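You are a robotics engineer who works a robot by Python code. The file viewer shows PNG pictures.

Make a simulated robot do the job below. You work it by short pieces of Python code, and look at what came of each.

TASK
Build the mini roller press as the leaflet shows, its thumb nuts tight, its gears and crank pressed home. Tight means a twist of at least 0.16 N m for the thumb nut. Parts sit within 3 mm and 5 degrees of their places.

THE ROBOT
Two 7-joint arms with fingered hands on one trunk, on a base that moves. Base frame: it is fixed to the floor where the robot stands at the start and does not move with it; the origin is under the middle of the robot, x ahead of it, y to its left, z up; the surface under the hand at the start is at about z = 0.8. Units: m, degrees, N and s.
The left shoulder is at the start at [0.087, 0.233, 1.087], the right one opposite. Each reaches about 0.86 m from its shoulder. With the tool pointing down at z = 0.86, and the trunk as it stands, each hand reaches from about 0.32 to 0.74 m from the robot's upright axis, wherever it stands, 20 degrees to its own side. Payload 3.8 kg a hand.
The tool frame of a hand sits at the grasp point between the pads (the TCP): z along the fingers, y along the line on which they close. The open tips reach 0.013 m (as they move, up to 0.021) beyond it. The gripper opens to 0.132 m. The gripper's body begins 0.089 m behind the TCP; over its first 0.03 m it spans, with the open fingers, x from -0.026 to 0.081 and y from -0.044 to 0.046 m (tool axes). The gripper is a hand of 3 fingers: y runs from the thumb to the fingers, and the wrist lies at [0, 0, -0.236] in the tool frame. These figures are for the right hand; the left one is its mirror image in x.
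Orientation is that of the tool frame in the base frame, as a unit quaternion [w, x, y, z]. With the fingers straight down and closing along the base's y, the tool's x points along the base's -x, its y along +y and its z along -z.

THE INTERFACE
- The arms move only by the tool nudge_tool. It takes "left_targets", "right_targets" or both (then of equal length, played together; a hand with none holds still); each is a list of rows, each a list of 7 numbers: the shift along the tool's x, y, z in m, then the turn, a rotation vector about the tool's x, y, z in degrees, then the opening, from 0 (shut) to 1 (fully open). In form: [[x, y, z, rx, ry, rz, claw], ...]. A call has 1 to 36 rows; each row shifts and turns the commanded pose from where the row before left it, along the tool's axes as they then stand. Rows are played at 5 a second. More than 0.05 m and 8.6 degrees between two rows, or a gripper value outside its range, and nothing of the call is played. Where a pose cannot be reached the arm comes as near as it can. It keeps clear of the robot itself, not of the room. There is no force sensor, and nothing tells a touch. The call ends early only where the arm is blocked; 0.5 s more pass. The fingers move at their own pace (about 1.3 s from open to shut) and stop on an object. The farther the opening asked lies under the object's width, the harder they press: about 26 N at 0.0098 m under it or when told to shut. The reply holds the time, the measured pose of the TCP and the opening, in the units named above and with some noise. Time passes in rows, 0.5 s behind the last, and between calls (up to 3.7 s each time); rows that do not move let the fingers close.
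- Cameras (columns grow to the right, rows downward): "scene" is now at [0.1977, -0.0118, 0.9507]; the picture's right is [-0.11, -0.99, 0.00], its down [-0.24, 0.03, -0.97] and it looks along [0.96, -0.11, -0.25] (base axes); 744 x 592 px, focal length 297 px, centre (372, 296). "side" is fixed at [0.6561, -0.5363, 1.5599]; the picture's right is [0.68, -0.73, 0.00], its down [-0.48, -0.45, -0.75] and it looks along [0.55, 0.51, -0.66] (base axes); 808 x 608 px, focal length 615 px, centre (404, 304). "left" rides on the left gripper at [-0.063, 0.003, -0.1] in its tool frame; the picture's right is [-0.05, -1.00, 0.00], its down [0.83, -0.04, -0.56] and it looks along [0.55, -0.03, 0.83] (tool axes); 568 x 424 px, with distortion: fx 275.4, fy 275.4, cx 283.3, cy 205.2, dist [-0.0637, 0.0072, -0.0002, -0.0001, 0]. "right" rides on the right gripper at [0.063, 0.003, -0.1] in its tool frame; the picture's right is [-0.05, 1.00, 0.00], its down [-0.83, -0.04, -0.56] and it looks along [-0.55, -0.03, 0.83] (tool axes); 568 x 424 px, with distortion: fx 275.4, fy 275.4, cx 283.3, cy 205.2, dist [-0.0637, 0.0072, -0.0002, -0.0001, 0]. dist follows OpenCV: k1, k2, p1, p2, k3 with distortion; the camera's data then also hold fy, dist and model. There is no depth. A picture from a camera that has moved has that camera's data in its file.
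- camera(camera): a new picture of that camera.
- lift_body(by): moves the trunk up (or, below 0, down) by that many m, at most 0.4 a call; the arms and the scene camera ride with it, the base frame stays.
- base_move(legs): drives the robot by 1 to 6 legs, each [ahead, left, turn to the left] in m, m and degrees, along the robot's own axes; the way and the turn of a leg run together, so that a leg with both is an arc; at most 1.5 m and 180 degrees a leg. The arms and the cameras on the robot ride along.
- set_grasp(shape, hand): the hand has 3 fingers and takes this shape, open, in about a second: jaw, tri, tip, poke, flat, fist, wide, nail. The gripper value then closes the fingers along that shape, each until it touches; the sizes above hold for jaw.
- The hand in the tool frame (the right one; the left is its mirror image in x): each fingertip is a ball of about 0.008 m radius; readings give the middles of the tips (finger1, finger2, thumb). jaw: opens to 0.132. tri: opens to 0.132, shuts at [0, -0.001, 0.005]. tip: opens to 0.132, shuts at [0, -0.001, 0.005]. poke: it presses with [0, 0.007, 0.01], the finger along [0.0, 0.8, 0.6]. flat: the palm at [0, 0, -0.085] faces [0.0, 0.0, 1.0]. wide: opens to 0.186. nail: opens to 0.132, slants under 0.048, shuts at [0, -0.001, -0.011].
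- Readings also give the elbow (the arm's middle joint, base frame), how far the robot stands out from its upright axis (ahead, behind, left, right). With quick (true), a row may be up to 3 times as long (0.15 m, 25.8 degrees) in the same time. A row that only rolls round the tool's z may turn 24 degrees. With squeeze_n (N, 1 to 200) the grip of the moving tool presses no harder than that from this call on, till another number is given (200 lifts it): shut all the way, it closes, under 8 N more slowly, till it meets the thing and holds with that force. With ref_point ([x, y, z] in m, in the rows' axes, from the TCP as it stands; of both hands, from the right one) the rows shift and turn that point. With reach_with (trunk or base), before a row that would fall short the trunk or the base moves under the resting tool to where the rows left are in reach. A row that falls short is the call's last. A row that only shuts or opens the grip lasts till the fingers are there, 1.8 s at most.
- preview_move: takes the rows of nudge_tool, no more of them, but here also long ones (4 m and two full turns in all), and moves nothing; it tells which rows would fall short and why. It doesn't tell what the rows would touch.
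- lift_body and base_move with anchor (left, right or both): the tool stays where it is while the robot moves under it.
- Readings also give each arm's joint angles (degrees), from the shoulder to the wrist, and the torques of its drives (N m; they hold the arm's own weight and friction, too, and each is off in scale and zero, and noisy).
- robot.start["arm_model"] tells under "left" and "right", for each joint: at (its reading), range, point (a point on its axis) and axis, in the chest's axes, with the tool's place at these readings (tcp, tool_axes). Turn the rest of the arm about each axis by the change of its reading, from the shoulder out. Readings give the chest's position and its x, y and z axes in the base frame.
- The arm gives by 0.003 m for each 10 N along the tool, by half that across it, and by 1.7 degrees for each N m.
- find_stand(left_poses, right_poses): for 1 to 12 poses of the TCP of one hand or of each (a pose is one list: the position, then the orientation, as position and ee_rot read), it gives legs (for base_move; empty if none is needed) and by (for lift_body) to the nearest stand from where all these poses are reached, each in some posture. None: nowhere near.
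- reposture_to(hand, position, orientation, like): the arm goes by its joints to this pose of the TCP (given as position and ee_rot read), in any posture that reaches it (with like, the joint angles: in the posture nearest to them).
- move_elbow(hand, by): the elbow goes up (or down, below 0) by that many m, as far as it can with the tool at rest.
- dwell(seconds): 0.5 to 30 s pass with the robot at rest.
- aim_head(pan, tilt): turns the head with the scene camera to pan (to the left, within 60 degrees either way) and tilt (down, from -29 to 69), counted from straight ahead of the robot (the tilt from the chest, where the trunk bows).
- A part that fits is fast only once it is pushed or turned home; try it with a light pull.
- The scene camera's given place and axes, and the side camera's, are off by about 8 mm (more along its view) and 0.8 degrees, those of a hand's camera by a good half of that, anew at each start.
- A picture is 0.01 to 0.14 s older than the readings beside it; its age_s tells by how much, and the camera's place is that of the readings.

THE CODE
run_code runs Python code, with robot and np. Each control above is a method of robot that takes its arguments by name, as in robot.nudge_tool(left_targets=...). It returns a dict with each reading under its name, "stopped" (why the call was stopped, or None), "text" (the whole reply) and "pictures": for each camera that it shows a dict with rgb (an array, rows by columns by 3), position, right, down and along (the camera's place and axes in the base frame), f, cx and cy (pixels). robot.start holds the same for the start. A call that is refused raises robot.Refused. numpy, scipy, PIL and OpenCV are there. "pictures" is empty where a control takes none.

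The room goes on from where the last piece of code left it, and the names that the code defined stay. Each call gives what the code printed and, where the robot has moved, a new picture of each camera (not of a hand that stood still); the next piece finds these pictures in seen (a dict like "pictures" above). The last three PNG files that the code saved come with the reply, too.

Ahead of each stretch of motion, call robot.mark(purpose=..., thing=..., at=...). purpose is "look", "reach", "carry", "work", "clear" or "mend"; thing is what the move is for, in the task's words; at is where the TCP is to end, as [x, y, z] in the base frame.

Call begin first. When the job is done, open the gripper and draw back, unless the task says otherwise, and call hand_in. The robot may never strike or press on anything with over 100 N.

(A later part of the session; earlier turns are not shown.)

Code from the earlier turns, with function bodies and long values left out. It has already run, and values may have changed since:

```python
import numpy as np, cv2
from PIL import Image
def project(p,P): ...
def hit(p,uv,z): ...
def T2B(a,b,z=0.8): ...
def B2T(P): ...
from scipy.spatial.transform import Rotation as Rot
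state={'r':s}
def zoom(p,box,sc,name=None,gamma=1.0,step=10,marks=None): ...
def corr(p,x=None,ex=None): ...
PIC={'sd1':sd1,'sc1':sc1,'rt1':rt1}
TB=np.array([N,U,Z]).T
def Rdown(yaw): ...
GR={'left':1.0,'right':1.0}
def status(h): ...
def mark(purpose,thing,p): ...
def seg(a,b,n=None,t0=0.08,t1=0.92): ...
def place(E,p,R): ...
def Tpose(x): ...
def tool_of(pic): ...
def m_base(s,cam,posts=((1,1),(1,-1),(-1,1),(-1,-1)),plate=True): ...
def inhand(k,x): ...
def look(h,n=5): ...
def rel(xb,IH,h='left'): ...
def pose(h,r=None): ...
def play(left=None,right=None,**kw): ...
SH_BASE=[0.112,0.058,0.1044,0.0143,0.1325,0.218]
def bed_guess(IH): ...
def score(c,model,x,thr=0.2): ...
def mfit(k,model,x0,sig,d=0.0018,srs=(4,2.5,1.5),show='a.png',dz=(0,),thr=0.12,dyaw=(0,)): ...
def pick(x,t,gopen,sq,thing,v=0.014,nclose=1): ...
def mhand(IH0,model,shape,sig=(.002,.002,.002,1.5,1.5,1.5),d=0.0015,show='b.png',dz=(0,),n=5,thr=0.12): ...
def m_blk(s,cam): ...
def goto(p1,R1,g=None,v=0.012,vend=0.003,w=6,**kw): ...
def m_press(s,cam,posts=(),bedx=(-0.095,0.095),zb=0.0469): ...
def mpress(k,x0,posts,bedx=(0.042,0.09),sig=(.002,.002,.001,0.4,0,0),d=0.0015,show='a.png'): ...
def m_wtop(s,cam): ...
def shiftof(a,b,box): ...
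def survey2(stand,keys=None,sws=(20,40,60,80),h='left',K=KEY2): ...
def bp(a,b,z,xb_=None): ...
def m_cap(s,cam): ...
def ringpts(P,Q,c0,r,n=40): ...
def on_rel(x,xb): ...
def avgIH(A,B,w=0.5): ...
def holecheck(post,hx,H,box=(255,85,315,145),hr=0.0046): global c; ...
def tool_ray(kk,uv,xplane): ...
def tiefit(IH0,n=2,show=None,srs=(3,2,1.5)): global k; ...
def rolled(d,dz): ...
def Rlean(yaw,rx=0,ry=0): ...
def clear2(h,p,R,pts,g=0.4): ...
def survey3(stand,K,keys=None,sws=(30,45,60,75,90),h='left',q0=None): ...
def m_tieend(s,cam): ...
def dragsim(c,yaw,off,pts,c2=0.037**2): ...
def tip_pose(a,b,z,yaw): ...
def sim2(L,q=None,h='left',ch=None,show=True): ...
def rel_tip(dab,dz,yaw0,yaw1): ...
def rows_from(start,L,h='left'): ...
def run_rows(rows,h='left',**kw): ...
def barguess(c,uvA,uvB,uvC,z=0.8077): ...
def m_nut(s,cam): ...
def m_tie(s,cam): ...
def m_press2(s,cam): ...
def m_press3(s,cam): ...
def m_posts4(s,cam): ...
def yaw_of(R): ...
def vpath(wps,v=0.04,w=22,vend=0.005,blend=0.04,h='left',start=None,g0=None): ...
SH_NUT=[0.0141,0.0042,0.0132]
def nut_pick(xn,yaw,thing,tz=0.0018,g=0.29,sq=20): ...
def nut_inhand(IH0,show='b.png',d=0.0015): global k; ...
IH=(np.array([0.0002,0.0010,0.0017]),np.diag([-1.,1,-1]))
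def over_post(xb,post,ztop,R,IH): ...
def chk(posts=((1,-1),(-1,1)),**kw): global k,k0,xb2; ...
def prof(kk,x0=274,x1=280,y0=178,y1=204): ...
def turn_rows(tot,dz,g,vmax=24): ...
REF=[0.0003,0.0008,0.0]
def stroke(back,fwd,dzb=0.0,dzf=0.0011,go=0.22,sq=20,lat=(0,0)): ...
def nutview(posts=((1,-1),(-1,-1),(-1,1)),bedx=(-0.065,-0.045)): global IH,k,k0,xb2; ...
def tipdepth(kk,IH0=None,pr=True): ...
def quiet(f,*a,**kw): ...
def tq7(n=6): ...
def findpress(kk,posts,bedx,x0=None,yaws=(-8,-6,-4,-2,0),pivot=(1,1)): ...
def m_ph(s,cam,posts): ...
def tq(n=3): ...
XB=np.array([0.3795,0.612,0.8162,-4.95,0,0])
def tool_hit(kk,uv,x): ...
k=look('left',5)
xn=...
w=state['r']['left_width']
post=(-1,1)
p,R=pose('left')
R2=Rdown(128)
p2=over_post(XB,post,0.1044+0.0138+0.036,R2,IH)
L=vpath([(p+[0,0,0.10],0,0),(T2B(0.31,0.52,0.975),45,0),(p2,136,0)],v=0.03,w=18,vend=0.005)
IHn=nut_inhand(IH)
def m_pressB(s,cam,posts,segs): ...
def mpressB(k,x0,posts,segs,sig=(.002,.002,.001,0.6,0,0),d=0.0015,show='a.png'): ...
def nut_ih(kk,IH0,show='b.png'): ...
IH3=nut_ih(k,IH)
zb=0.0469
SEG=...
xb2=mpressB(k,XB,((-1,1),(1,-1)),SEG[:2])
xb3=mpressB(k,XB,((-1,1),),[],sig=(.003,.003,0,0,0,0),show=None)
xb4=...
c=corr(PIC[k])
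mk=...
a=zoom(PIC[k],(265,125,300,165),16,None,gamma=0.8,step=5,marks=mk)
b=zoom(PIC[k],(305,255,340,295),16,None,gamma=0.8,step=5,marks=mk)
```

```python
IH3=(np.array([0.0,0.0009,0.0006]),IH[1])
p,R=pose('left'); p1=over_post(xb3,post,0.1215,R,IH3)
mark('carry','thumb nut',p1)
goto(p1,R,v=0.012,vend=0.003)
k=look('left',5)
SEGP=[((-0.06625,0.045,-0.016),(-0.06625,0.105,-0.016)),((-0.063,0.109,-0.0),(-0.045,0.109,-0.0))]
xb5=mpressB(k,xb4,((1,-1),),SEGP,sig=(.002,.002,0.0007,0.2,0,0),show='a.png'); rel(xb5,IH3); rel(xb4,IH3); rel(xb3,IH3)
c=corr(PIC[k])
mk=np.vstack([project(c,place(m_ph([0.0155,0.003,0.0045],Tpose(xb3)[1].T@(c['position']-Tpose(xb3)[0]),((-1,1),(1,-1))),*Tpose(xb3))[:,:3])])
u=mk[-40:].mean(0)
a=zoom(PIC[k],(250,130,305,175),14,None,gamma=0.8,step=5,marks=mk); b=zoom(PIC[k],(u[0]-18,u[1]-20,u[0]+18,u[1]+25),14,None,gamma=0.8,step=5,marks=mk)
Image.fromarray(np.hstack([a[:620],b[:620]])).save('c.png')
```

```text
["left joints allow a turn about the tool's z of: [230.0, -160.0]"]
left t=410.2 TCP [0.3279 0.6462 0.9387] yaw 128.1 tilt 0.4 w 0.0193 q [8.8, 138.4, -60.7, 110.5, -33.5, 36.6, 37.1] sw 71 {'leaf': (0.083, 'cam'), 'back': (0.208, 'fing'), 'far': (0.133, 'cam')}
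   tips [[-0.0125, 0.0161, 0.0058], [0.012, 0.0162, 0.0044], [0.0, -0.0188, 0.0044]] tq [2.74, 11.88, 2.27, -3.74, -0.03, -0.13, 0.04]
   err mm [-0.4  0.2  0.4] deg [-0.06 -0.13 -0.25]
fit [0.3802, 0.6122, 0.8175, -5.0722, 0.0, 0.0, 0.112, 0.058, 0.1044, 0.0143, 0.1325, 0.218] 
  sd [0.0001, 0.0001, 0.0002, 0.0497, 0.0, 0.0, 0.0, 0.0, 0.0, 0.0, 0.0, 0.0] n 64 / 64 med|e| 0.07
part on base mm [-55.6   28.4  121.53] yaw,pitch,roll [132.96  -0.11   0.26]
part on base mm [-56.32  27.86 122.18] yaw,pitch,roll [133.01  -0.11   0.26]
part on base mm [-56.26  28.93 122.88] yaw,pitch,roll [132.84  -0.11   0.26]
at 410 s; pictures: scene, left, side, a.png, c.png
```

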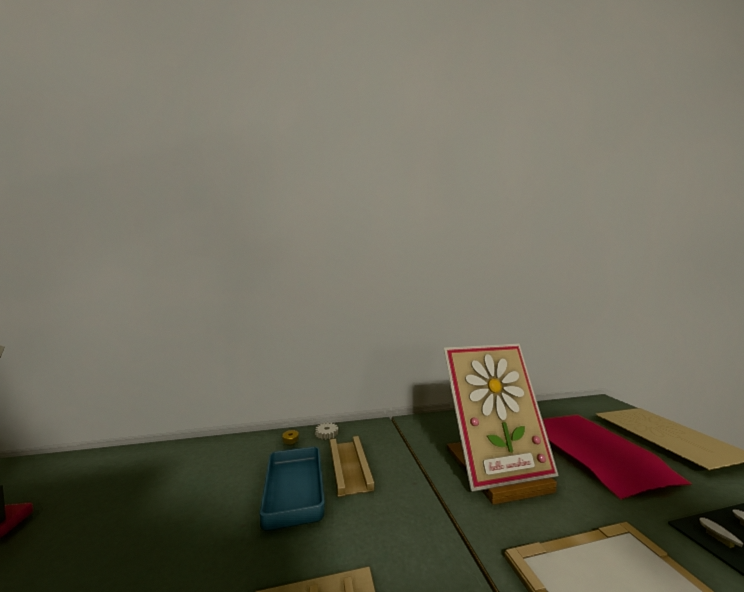

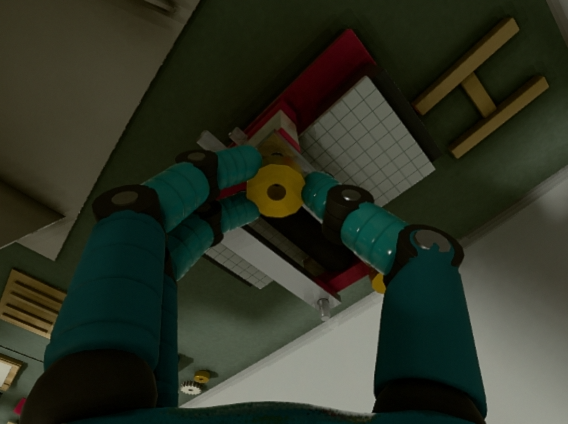

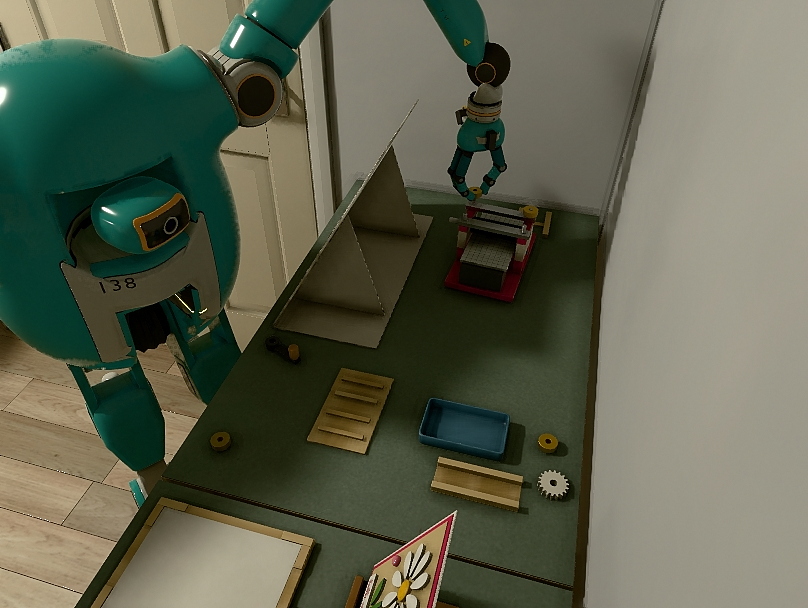

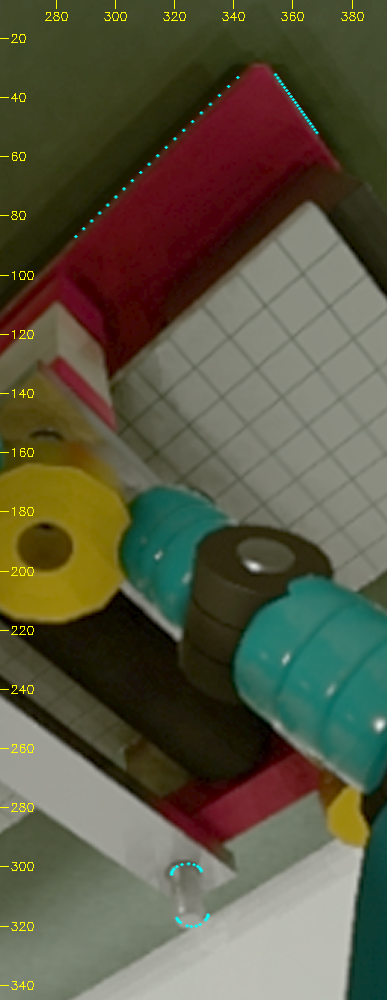

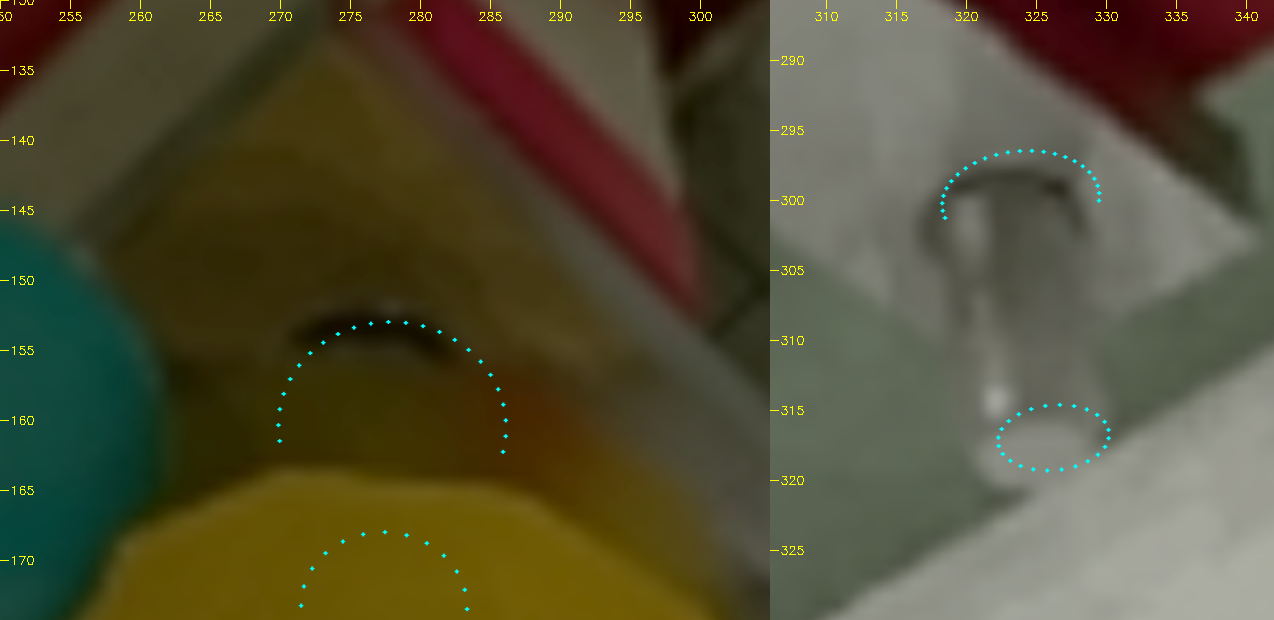

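```python
p,R=pose('left'); p1=p+TB@np.array([-0.0004,-0.0004,-0.0138])
goto(p1,R,v=0.004,vend=0.002)
k0=k; k=look('left',5)
xb5=mpressB(k,xb5,((1,-1),),SEGP,sig=(.002,.002,0.001,0.2,0,0),show=None); rel(xb5,IH3)
print('nut shift px',shiftof(PIC[k0],PIC[k],(255,170,297,212)))
ims=[zoom(PIC[kk],(236,146,316,226),7,None,gamma=0.5,step=10) for kk in (k0,k)]
Image.fromarray(np.hstack(ims)).save('c.png')
```

```text
["left joints allow a turn about the tool's z of: [230.0, -160.0]"]
left t=411.7 TCP [0.329  0.6439 0.9327] yaw 127.9 tilt 0.1 w 0.0209 q [7.5, 137.4, -59.5, 110.3, -34.4, 35.6, 38.1] sw 71 {'leaf': (0.085, 'cam'), 'back': (0.207, 'fing'), 'far': (0.135, 'cam')}
   tips [[-0.0116, 0.0154, 0.0036], [0.0118, 0.0151, 0.0039], [0.0, -0.0188, 0.0044]] tq [0.79, 5.93, 0.19, -2.1, -0.08, -0.42, -0.05]
   err mm [ 1.3 -1.6  6.8] deg [0.32 0.01 0.  ]
fit [0.3808, 0.6121, 0.8149, -5.4571, 0.0, 0.0, 0.112, 0.058, 0.1044, 0.0143, 0.1325, 0.218] 
  sd [0.0001, 0.0001, 0.0003, 0.0603, 0.0, 0.0, 0.0, 0.0, 0.0, 0.0, 0.0, 0.0] n 58 / 64 med|e| 0.12
part on base mm [-53.89  26.01 117.17] yaw,pitch,roll [133.35  -0.18  -0.1 ]
nut shift px (0.898, array([0.671, 5.099]))
at 412 s; pictures: scene, left, side, c.png
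```

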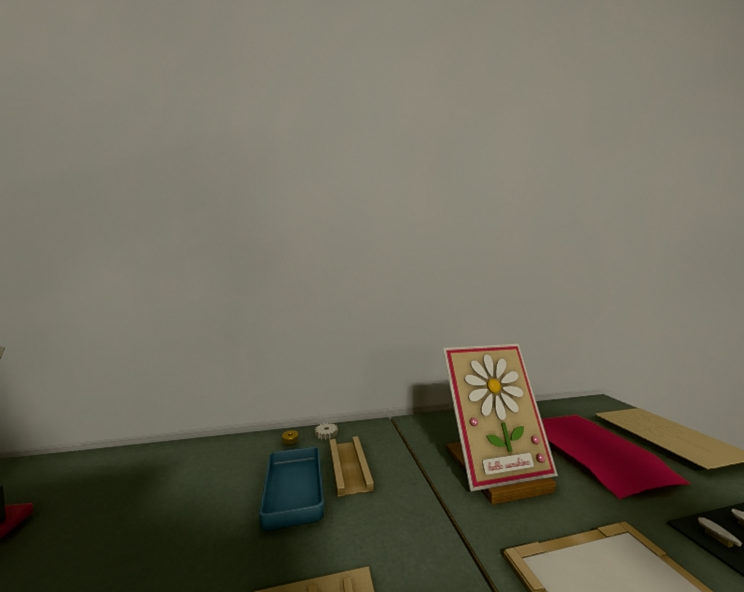

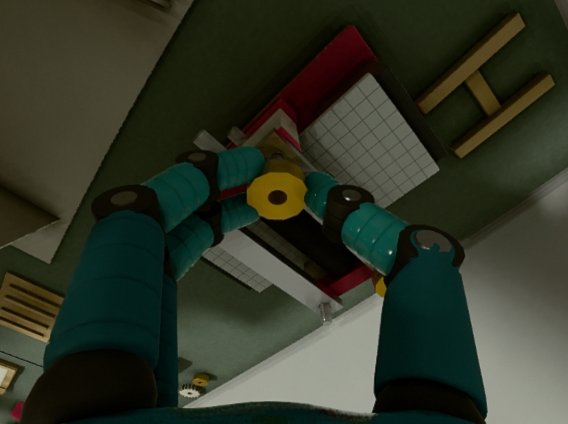

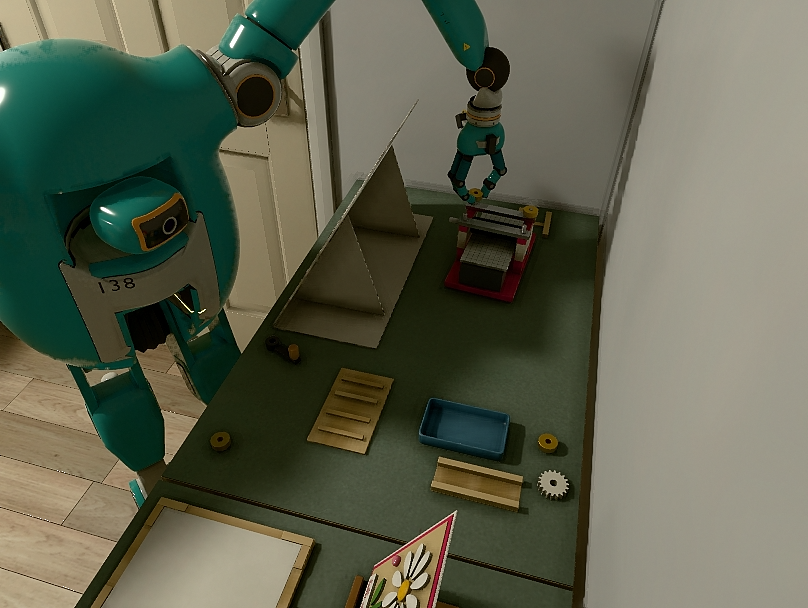

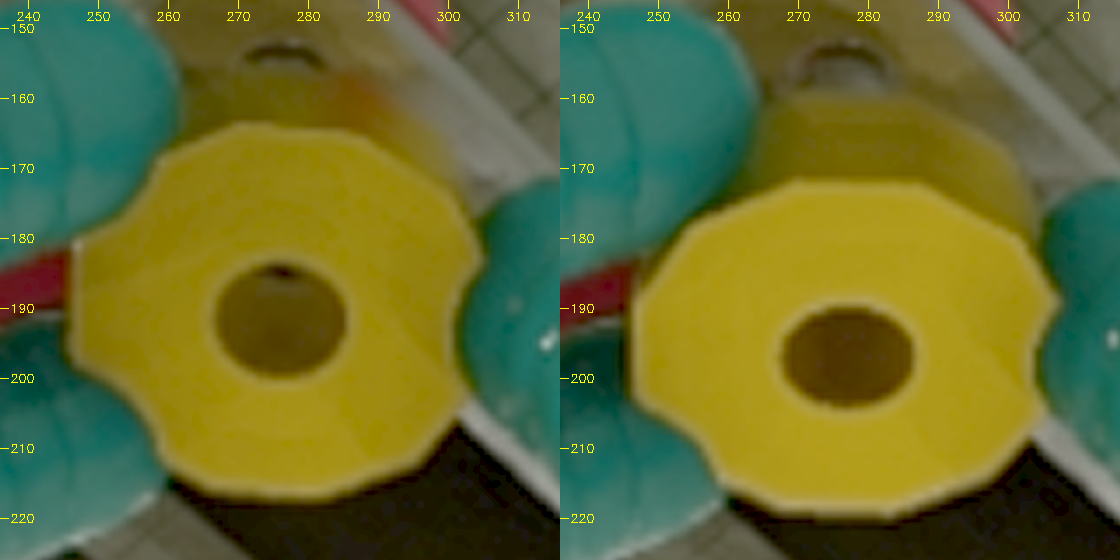

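```python
mark('mend','thumb nut',pose('left')[0]+[0,0,0.006])
run_rows([[0,0,-0.004,0,0,0,0],[0,0,-0.005,0,0,0,0],[0,0,-0.004,0,0,0,0]])
k1=k; k=look('left',5)
xb6=mpressB(k,xb4,((1,-1),),SEGP,sig=(.002,.002,0.001,0.3,0,0),show=None); rel(xb6,IH3)
p,R=tool_of(PIC[k]); 
best=None
for ry in (-12,-6,6,12):
    IH0=(np.array([0.0015,0.0005,-0.002]),Rot.from_euler('y',ry,degrees=True).as_matrix()@IH[1])
    x=quiet(mfit,k,m_nut,np.r_[bed_guess(IH0),SH_NUT],[.002,.002,0.002,10,4,4,0,0,0],d=0.001,dyaw=(0,),show=None); s=score(corr(PIC[k]),m_nut,x)
    print(ry,round(s,3)); t=inhand(k,x)
    if best is None or s>best[0]: best=(s,x)
x=mfit(k,m_nut,best[1],[.002,.002,0.002,10,4,4,0,0,0],d=0.0003,show='b.png'); IHt=inhand(k,x)
ims=[zoom(PIC[kk],(236,140,316,226),7,None,gamma=0.5,step=10) for kk in (k1,k)]
Image.fromarray(np.hstack(ims)).save('c.png')
```

```text
stopped None
left t=412.7 TCP [0.3268 0.6436 0.9376] yaw 128.1 tilt 0.3 w 0.0194 q [8.6, 138.5, -60.4, 110.7, -33.5, 36.4, 37.2] sw 71 {'leaf': (0.082, 'cam'), 'back': (0.209, 'fing'), 'far': (0.136, 'cam')}
   tips [[-0.0126, 0.0161, 0.0037], [0.0123, 0.0164, 0.0045], [0.0, -0.0188, 0.0044]] tq [3.18, 11.89, 2.08, -4.22, 0.07, 0.07, -0.04]
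fit [0.3804, 0.6121, 0.8153, -5.096, 0.0, 0.0, 0.112, 0.058, 0.1044, 0.0143, 0.1325, 0.218] 
  sd [0.0001, 0.0001, 0.0002, 0.0573, 0.0, 0.0, 0.0, 0.0, 0.0, 0.0, 0.0, 0.0] n 63 / 64 med|e| 0.10
part on base mm [-56.    26.64 121.57] yaw,pitch,roll [132.95  -0.12   0.2 ]
-12 45
in hand t [ 0.7  0.9 -0.4] rot [ 0.98 -4.52 -0.17]
-6 45
in hand t [ 0.7  0.9 -0.3] rot [ 0.98 -4.52 -0.18]
6 45
in hand t [ 0.7  0.9 -0.3] rot [ 0.99 -4.5  -0.17]
12 45
in hand t [ 0.7  0.9 -0.3] rot [ 0.98 -4.5  -0.16]
fit [0.3275, 0.643, 0.9378, 128.0502, -4.6146, -0.8054, 0.0141, 0.0042, 0.0132] 
  sd [0.0002, 0.0003, 0.0006, 1.2062, 0.6787, 0.7278, 0.0, 0.0, 0.0] n 45 / 68 med|e| 0.09
in hand t [ 0.7  0.9 -0.3] rot [ 0.99 -4.49 -0.18]
at 413 s; pictures: scene, left, side, b.png, c.png
```

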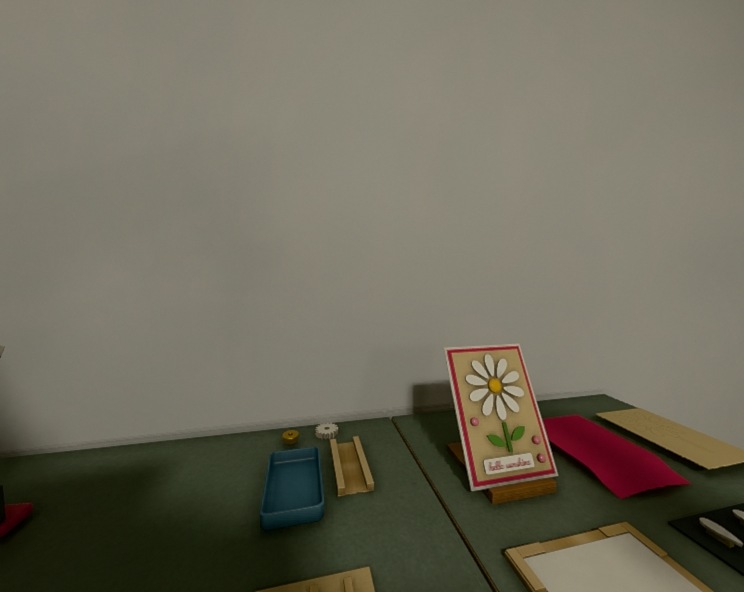

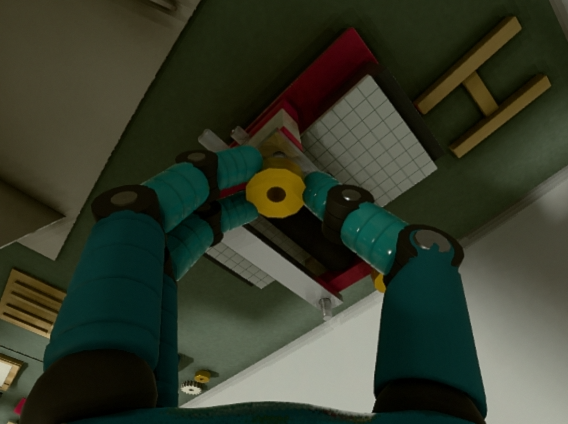

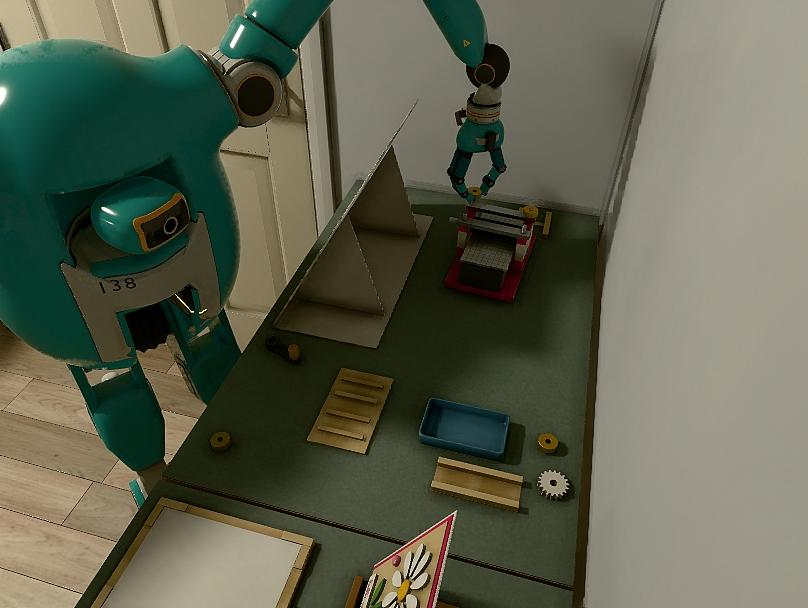

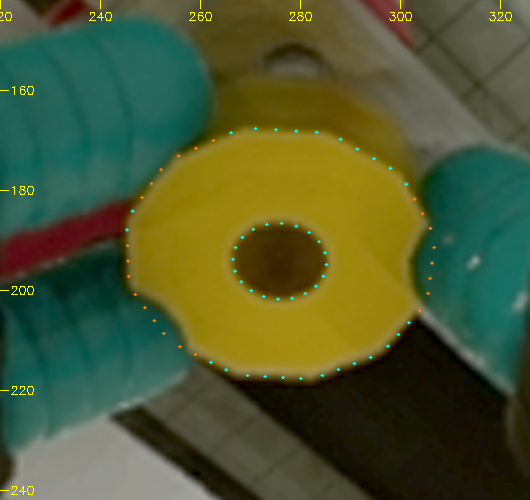

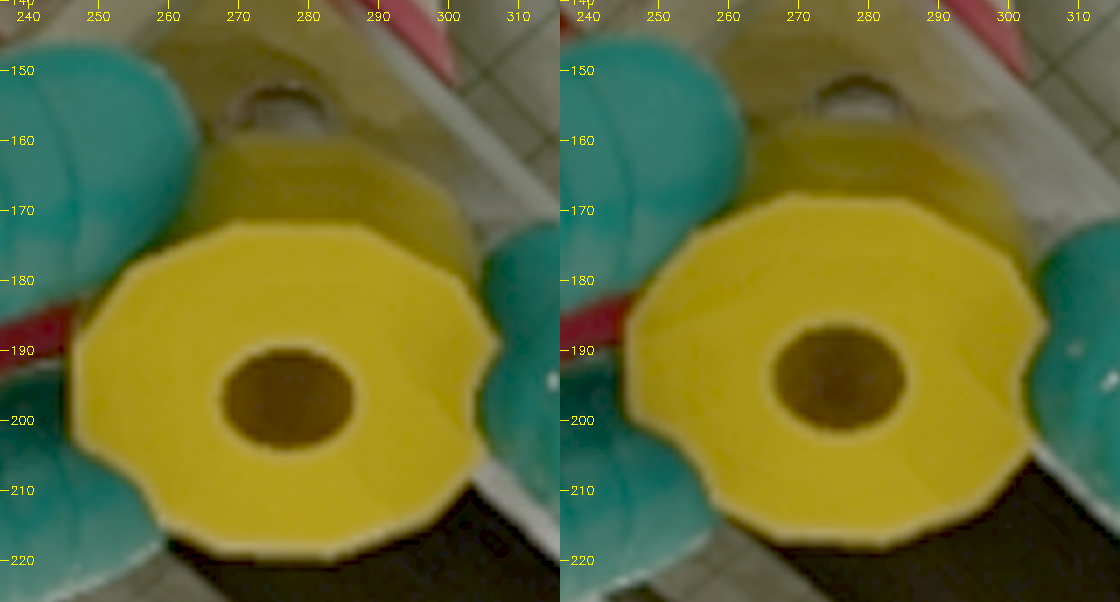

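```python
def post_from_arc(kk,uv,zrel,r=0.0045):
    """centre of the hole (base frame) from the pixel of its edge nearest the camera; zrel = hole plane below TCP"""
    c=corr(PIC[kk]); p,R=tool_of(PIC[kk]); P=hit(c,np.array(uv,float),p[2]-zrel); d=P-c['position']; d[2]=0; d/=np.linalg.norm(d)
    return R.T@(P+d*r-p)*1000
ks=['lt169','lt170','lt171','lt172']; print(k,k1,k0)
ims=[zoom(PIC['lt169'],(268,126,294,146),14,None,gamma=0.7,step=2)]+[zoom(PIC[kk],(264,144,290,164),14,None,gamma=0.7,step=2) for kk in ks[1:]]
Image.fromarray(np.hstack(ims)).save('c.png')
for kk,(x0,x1,y0,y1) in zip(ks,((280,285,130,142),(275,280,147,159),(275,280,147,159),(276,281,146,158))):
    print(kk,y0,PIC[kk]['rgb'][y0:y1,x0:x1].astype(float).mean((1,2)).round(1))
```

```text
lt172 lt171 lt170
lt169 130 [44.3 43.  42.5 41.7 25.  12.8 23.6 43.4 66.3 68.5 63.7 64.2]
lt170 147 [23.4 21.  20.2 20.8 22.4 22.3  7.3  9.1 21.7 22.8 22.3 22.9]
lt171 147 [28.4 21.8 19.3 20.3 20.7 22.   8.2  9.2 19.3 22.  26.1 27.6]
lt172 146 [31.4 28.2 26.3 24.3 24.9 12.7  8.3 13.9 21.3 34.9 41.  33.1]
at 413 s; pictures: c.png
```

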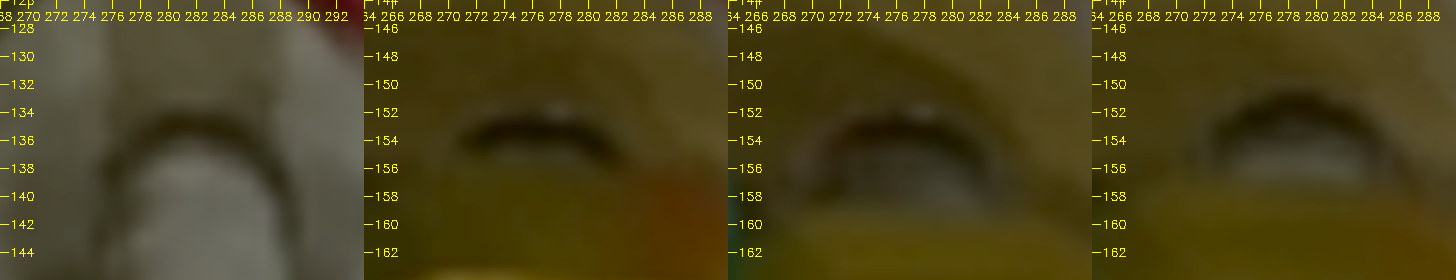

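```python
zt=0.0889
print('169 arc',post_from_arc('lt169',(281.9,133.9),0.1561+0.0001-zt))
p,R=tool_of(PIC['lt169']); print('169 tip',R.T@(hit(corr(PIC['lt169']),np.array([281.9,151.2]),p[2]-(0.1562-0.1044))-p)*1000, R.T@(bp(-0.056,0.029,0.1044,xb3)-p)*1000)
print('170',post_from_arc('lt170',(276.3,152.5),0.1222+0.0006-zt))
print('171',post_from_arc('lt171',(276.3,152.5),0.1178+0.0006-zt))
print('172',post_from_arc('lt172',(278.7,150.7),0.1222+0.0006-zt))
print('nut bottom in tool',(IHt[0]+IHt[1]@[0,0,-0.0138])*1000)
zoom(PIC['lt154'],(264,144,290,164),14,'c.png',gamma=0.7,step=2); print(PIC['lt154']['rgb'][146:158,275:280].astype(float).mean((1,2)).round(1))
```

```text
169 arc [ 0.74179153 -1.53574538 67.2941162 ]
169 tip [ 1.71476193 -1.70506032 51.79099722] [ 1.60293154 -1.57016011 51.82133315]
170 [-0.30378496  1.7076122  33.90863496]
171 [-2.16536552  1.63957831 29.50418374]
172 [-1.41997184  0.35538907 33.90450274]
nut bottom in tool [-0.35448298  0.68567641 13.42945761]
[24.8 22.3 20.8 22.2 25.1  8.3 16.1 20.2 23.3 13.3 13.7 14.5]
at 413 s; pictures: c.png
```

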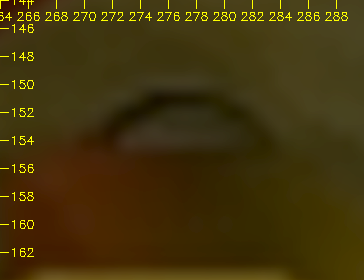

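```python
mark('carry','thumb nut',pose('left')[0]-[0,0,0.015])
run_rows([[-0.0002,-0.0003,0.002,0,0,0,0],[0,0,0.002,0,0,0,0],[0,0,0.0013,0,0,0,0],[0,0,0.001,0,0,0,0],[0,0,0.001,0,0,0,0]])
k0=k; k=look('left',5)
xb6=mpressB(k,xb4,((1,-1),),SEGP,sig=(.002,.002,0.001,0.3,0,0),show=None); rel(xb6,IH3)
print('nut shift px',shiftof(PIC[k0],PIC[k],(255,170,297,212)))
ims=[zoom(PIC[kk],(236,140,316,226),7,None,gamma=0.5,step=10) for kk in (k0,k)]
Image.fromarray(np.hstack(ims)).save('c.png')
```

```text
stopped None
left t=414.0 TCP [0.3268 0.6451 0.9299] yaw 128.1 tilt 0.3 w 0.0194 q [7.8, 137.5, -60.1, 110.6, -34.1, 35.4, 37.6] sw 71 {'leaf': (0.084, 'cam'), 'back': (0.209, 'fing'), 'far': (0.134, 'cam')}
   tips [[-0.0126, 0.0161, 0.0037], [0.0123, 0.0164, 0.0045], [0.0, -0.0188, 0.0044]] tq [2.74, 11.34, 2.75, -4.16, 0.07, -0.22, 0.03]
fit [0.3812, 0.6121, 0.8126, -5.4422, 0.0, 0.0, 0.112, 0.058, 0.1044, 0.0143, 0.1325, 0.218] 
  sd [0.0001, 0.0001, 0.0002, 0.0702, 0.0, 0.0, 0.0, 0.0, 0.0, 0.0, 0.0, 0.0] n 64 / 64 med|e| 0.13
part on base mm [-56.31  27.21 116.5 ] yaw,pitch,roll [133.35  -0.11   0.14]
nut shift px (0.998, array([0.026, 0.035]))
at 414 s; pictures: scene, left, side, c.png
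```

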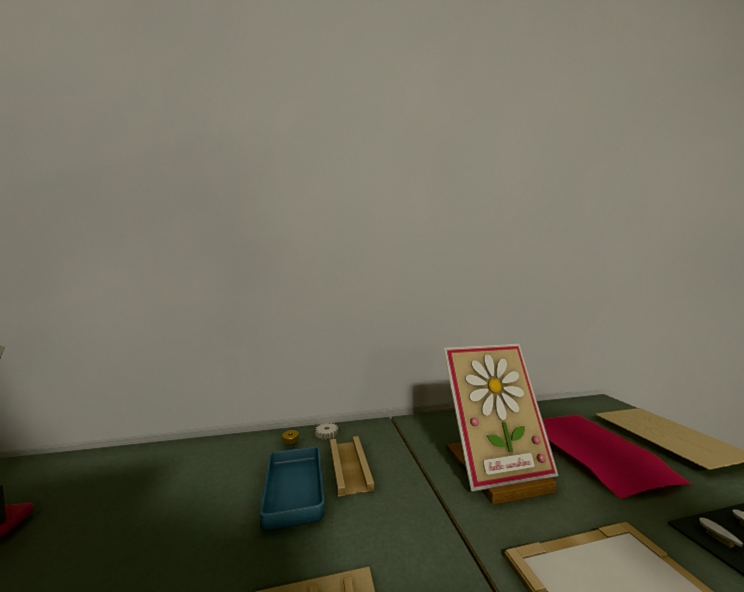

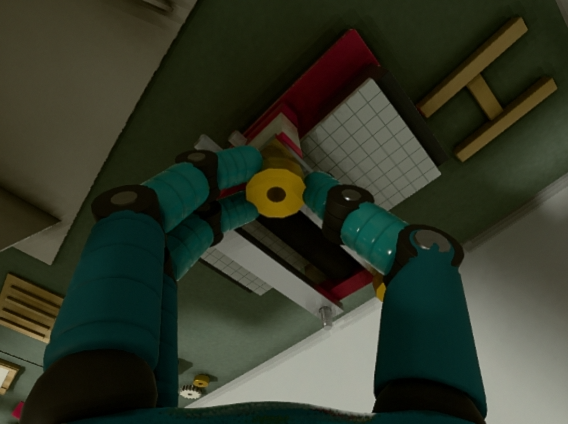

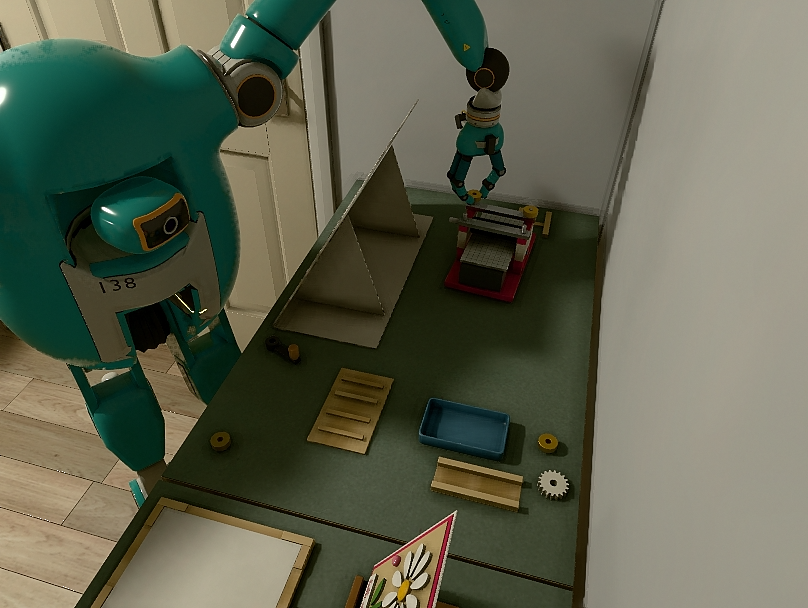

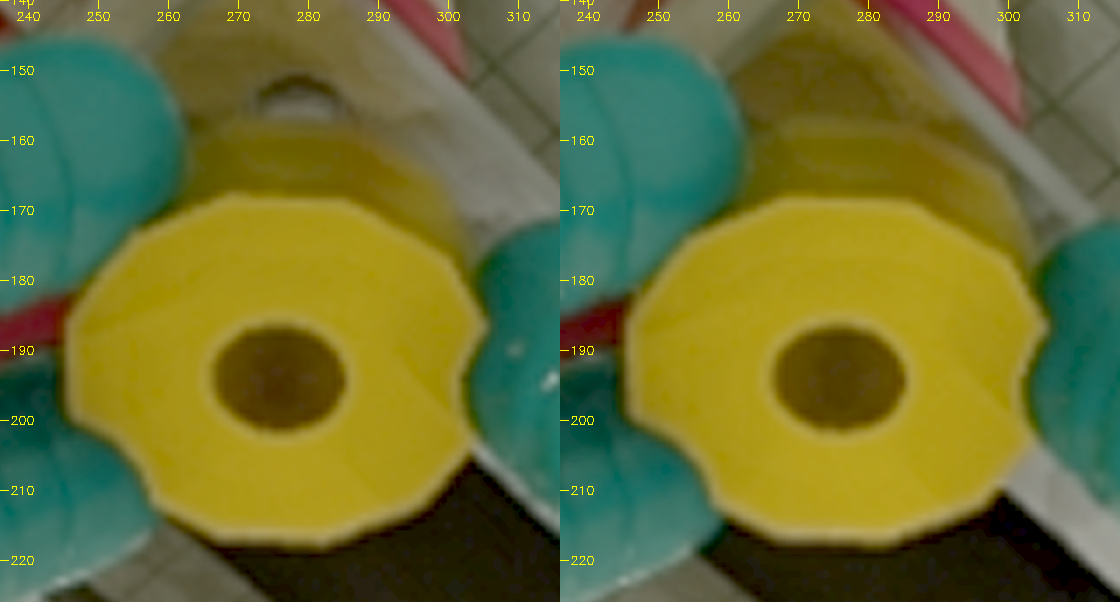

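```python
run_rows([[0,0,0.001,0,0,0,0],[0,0,0.0015,0,0,0,0],[0,0,0.0015,0,0,0,0]])
k0=k; k=look('left',5)
xb6=mpressB(k,xb4,((1,-1),),SEGP,sig=(.002,.002,0.001,0.3,0,0),show=None); rel(xb6,IH3)
print('nut shift px',shiftof(PIC[k0],PIC[k],(255,170,297,212)))
ims=[zoom(PIC[kk],(236,140,316,226),7,None,gamma=0.5,step=10) for kk in (k0,k)]
Image.fromarray(np.hstack(ims)).save('c.png')
```

```text
stopped None
left t=415.1 TCP [0.3272 0.6452 0.928 ] yaw 128.1 tilt 0.3 w 0.0193 q [7.2, 137.0, -59.8, 110.5, -34.5, 35.0, 38.0] sw 71 {'leaf': (0.084, 'cam'), 'back': (0.209, 'fing'), 'far': (0.134, 'cam')}
   tips [[-0.0126, 0.0161, 0.0037], [0.0125, 0.0164, 0.0041], [0.0, -0.0188, 0.0044]] tq [3.51, 11.07, 3.43, -3.74, 0.25, -0.51, 0.01]
fit [0.3811, 0.6118, 0.8152, -5.5287, 0.0, 0.0, 0.112, 0.058, 0.1044, 0.0143, 0.1325, 0.218] 
  sd [0.0001, 0.0001, 0.0002, 0.0639, 0.0, 0.0, 0.0, 0.0, 0.0, 0.0, 0.0, 0.0] n 61 / 64 med|e| 0.20
part on base mm [-55.91  27.67 111.35] yaw,pitch,roll [133.49  -0.17   0.08]
nut shift px (0.998, array([ 0.067, -0.13 ]))
at 415 s; pictures: scene, left, side, c.png
```

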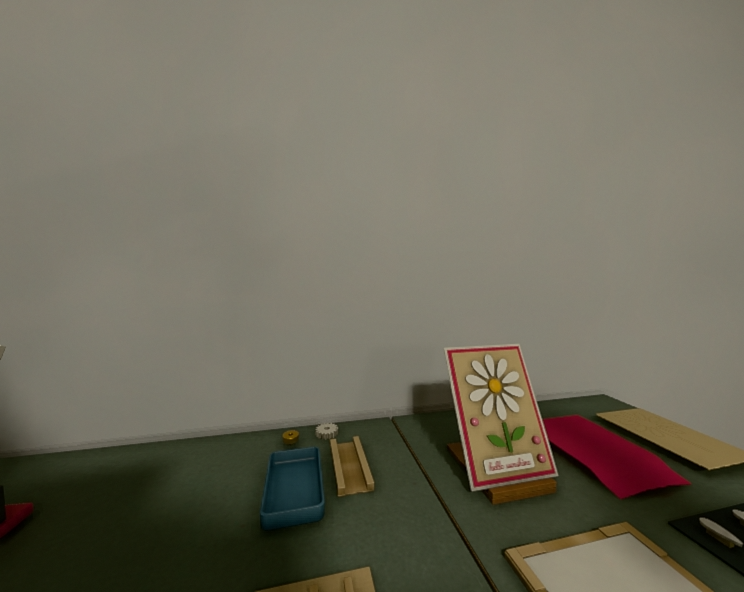

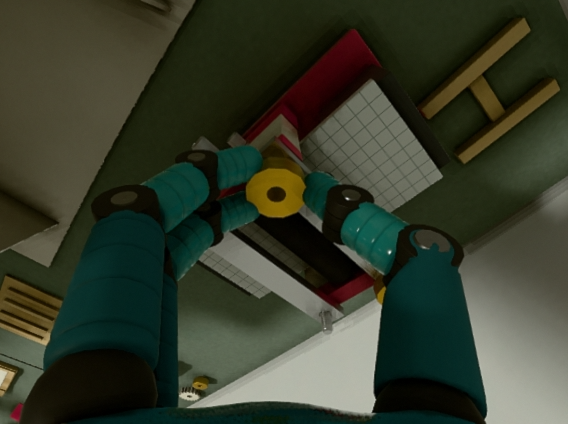

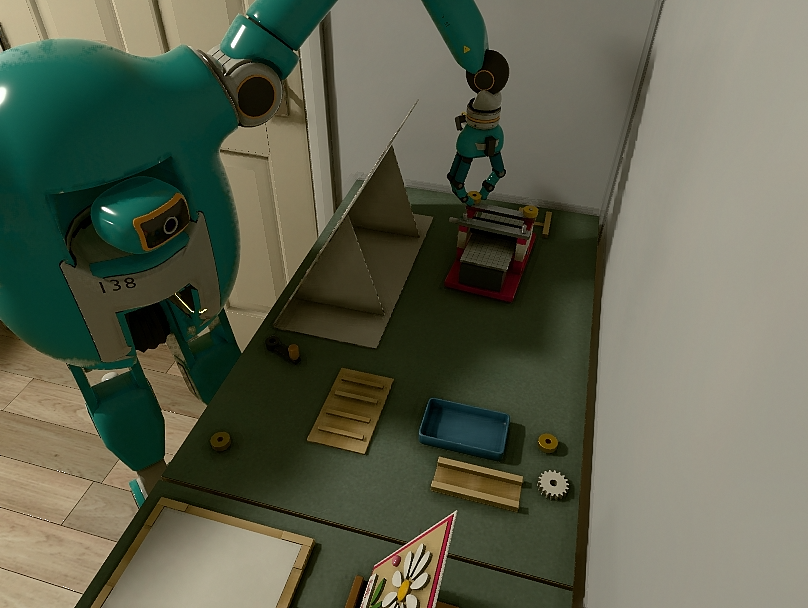

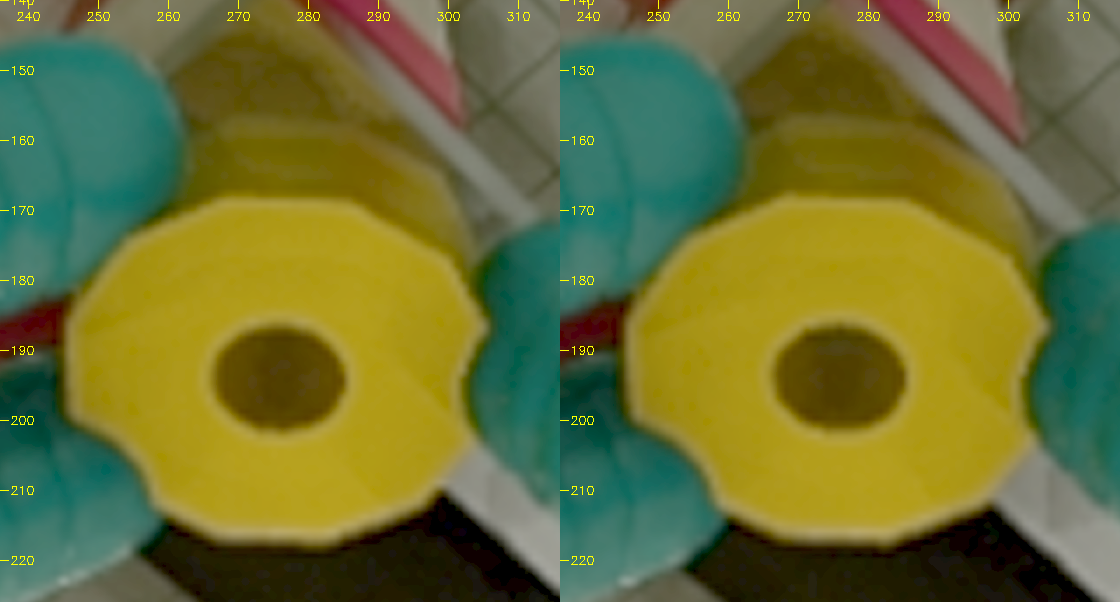

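```python
run_rows([[0,0,0.0015,0,0,0,0],[0,0,0.0015,0,0,0,0],[0,0,0.0015,0,0,0,0]])
k0=k; k=look('left',5)
xb6=mpressB(k,xb4,((1,-1),),SEGP,sig=(.002,.002,0.001,0.3,0,0),show=None); rel(xb6,IH3)
print('nut shift px',shiftof(PIC[k0],PIC[k],(255,170,297,212)))
k1=k
p,R=tool_of(PIC[k]); x=mfit(k,m_nut,np.r_[bed_guess(IHt),SH_NUT],[.002,.002,0.002,10,4,4,0,0,0],d=0.0003,show=None); IHt2=inhand(k,x)
if state['r']['left_joint torques'][1]>8.5:
    mark('work','thumb nut',p)
    run_rows(turn_rows(200,0.0007,0),ref_point=[0.0,0.0008,0.0])
    k=look('left',5)
ims=[zoom(PIC[kk],(236,140,316,226),6,None,gamma=0.5,step=10) for kk in (k0,k1,k)]
Image.fromarray(np.hstack(ims)).save('c.png')
```

```text
stopped None
left t=416.2 TCP [0.327  0.6462 0.9243] yaw 128.1 tilt 0.3 w 0.0201 q [6.9, 136.7, -59.8, 110.5, -34.7, 34.5, 38.1] sw 71 {'leaf': (0.085, 'cam'), 'back': (0.209, 'fing'), 'far': (0.133, 'cam')}
   tips [[-0.012, 0.0147, 0.0034], [0.0117, 0.0153, 0.0036], [0.0, -0.0188, 0.0044]] tq [3.28, 9.88, 4.06, -2.92, 0.35, -0.85, 0.08]
fit [0.381, 0.6111, 0.8157, -5.5257, 0.0, 0.0, 0.112, 0.058, 0.1044, 0.0143, 0.1325, 0.218] 
  sd [0.0001, 0.0001, 0.0002, 0.0574, 0.0, 0.0, 0.0, 0.0, 0.0, 0.0, 0.0, 0.0] n 64 / 64 med|e| 0.14
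part on base mm [-56.63  27.86 109.07] yaw,pitch,roll [133.54  -0.11   0.11]
nut shift px (0.954, array([ 0.483, -0.529]))
fit [0.3276, 0.6443, 0.9262, 128.4249, 0.5037, 0.4563, 0.0141, 0.0042, 0.0132] 
  sd [0.0003, 0.0004, 0.0008, 1.3457, 0.9197, 1.1579, 0.0, 0.0, 0.0] n 44 / 68 med|e| 0.15
in hand t [ 0.2  0.7 -0.9] rot [-0.34  0.62 -0.41]
stopped None
left t=418.6 TCP [0.3258 0.644  0.9225] yaw -71.6 tilt 0.2 w 0.0203 q [43.5, 131.6, -81.8, 112.1, -60.6, 46.0, -143.6] sw 51 {'leaf': (0.095, 'hand'), 'back': (0.203, 'fing'), 'far': (0.092, 'elbow')}
   tips [[-0.012, 0.0147, 0.0034], [0.0117, 0.0153, 0.0036], [0.0, -0.0188, 0.0044]] tq [2.62, 8.17, 4.8, -3.05, -0.05, -0.95, -0.03]
at 419 s; pictures: scene, left, side, c.png
```

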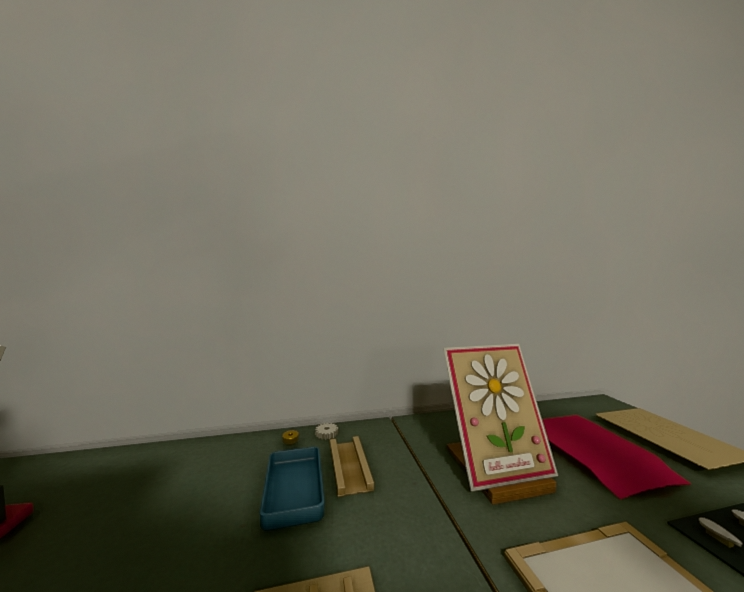

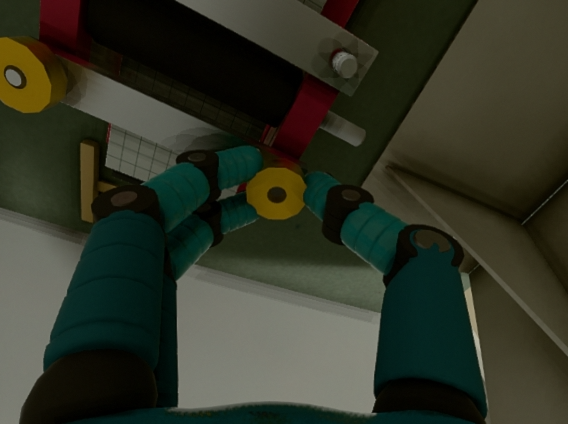

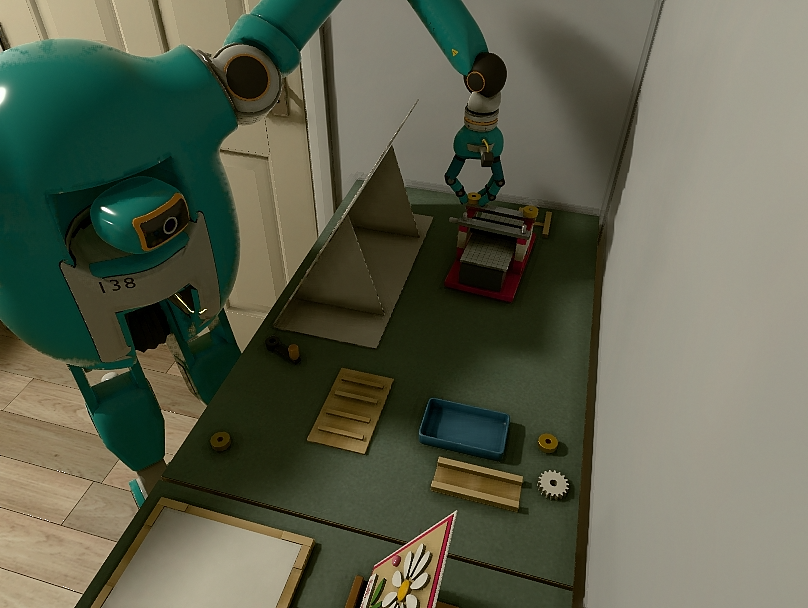

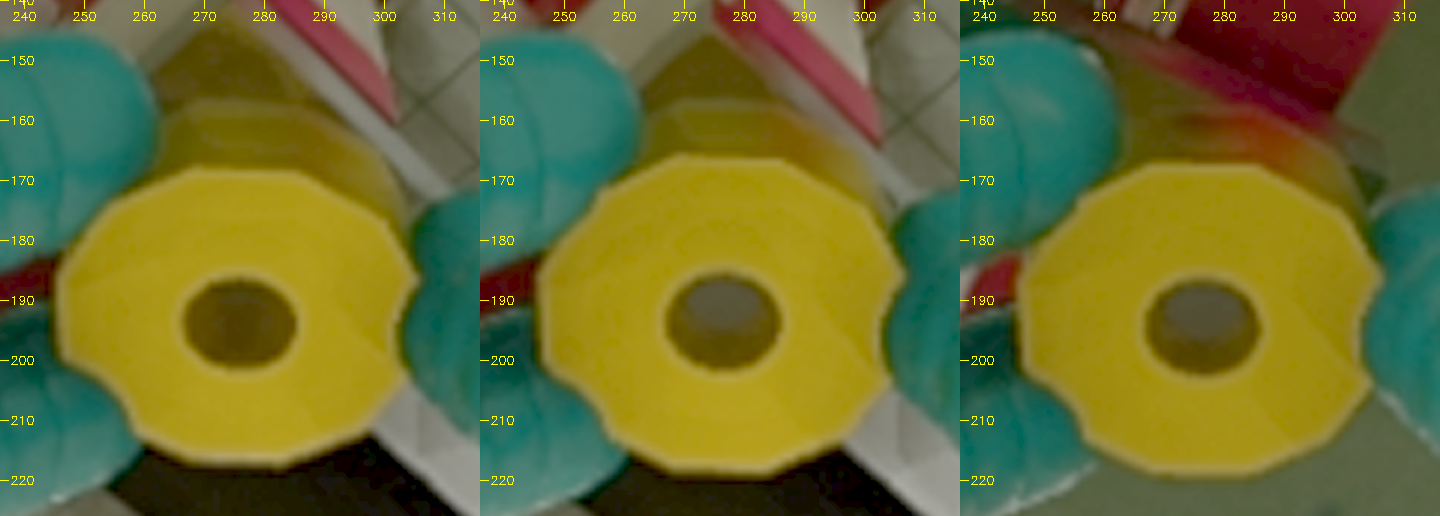

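```python
def rollback(back,dzb,go=0.23):
    return quiet(run_rows,[[0,0,0,0,0,0,go]]+turn_rows(-back,dzb,go),ref_point=REF)
def nut_here(tz=0.0018,show='b.png',tip=True):
    global k,IHn
    k=look('left',5); p,R=tool_of(PIC[k]); x0=np.r_[B2T(p+R@np.array([0.0002,0.0008,tz])),yaw_of(R),0,0]
    x=quiet(mfit,k,m_nut,np.r_[x0,SH_NUT],[.002,.002,0.002,15,0.15,0.15,0,0,0],d=0.0012,dyaw=(0,-10,10),show=show); IHn=quiet(inhand,k,x)
    h=quiet(tipdepth,k,IHn) if tip else 0; r=state['r']
    print('t=%.1f'%r['time'],'nut in tool',(IHn[0]*1000).round(1),'nutyaw %.1f'%(x[3]%30),'tip %.2f'%h,'q',r['left_joint angles'],'tq',r['left_joint torques'],'tips y',[f[1] for f in r['left_fingertips']],'yaw %.0f'%yaw_of(R))
    return IHn[0],h
def fwd(ang,t=None,sq=20,tz=0.0018,dz=None):
    d=np.zeros(3) if t is None else np.array(t)-[REF[0],REF[1],tz]
    d=np.where(np.abs(d)<0.0004,0,d)
    first=[[*d,0,0,0,GR['left']]] if np.abs(d).max()>0 else []
    return quiet(run_rows,first+[[0,0,0,0,0,0,0]]*2+turn_rows(ang,0.00125*ang/360 if dz is None else dz,0),ref_point=REF,squeeze_n=sq)
rollback(310,-0.0045)
t,h=nut_here()
```

```text
t=422.7 nut in tool [-0.3 -0.4  0.6] nutyaw 20.5 tip -0.99 q [-14.8, 144.8, -51.6, 110.1, -2.5, 30.1, 122.7] tq [4.27, 9.24, 0.25, -3.95, -0.08, 0.01, -0.04] tips y [0.0231, 0.0228, -0.0246] yaw -122
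at 423 s; pictures: scene, left, side, b.png
```

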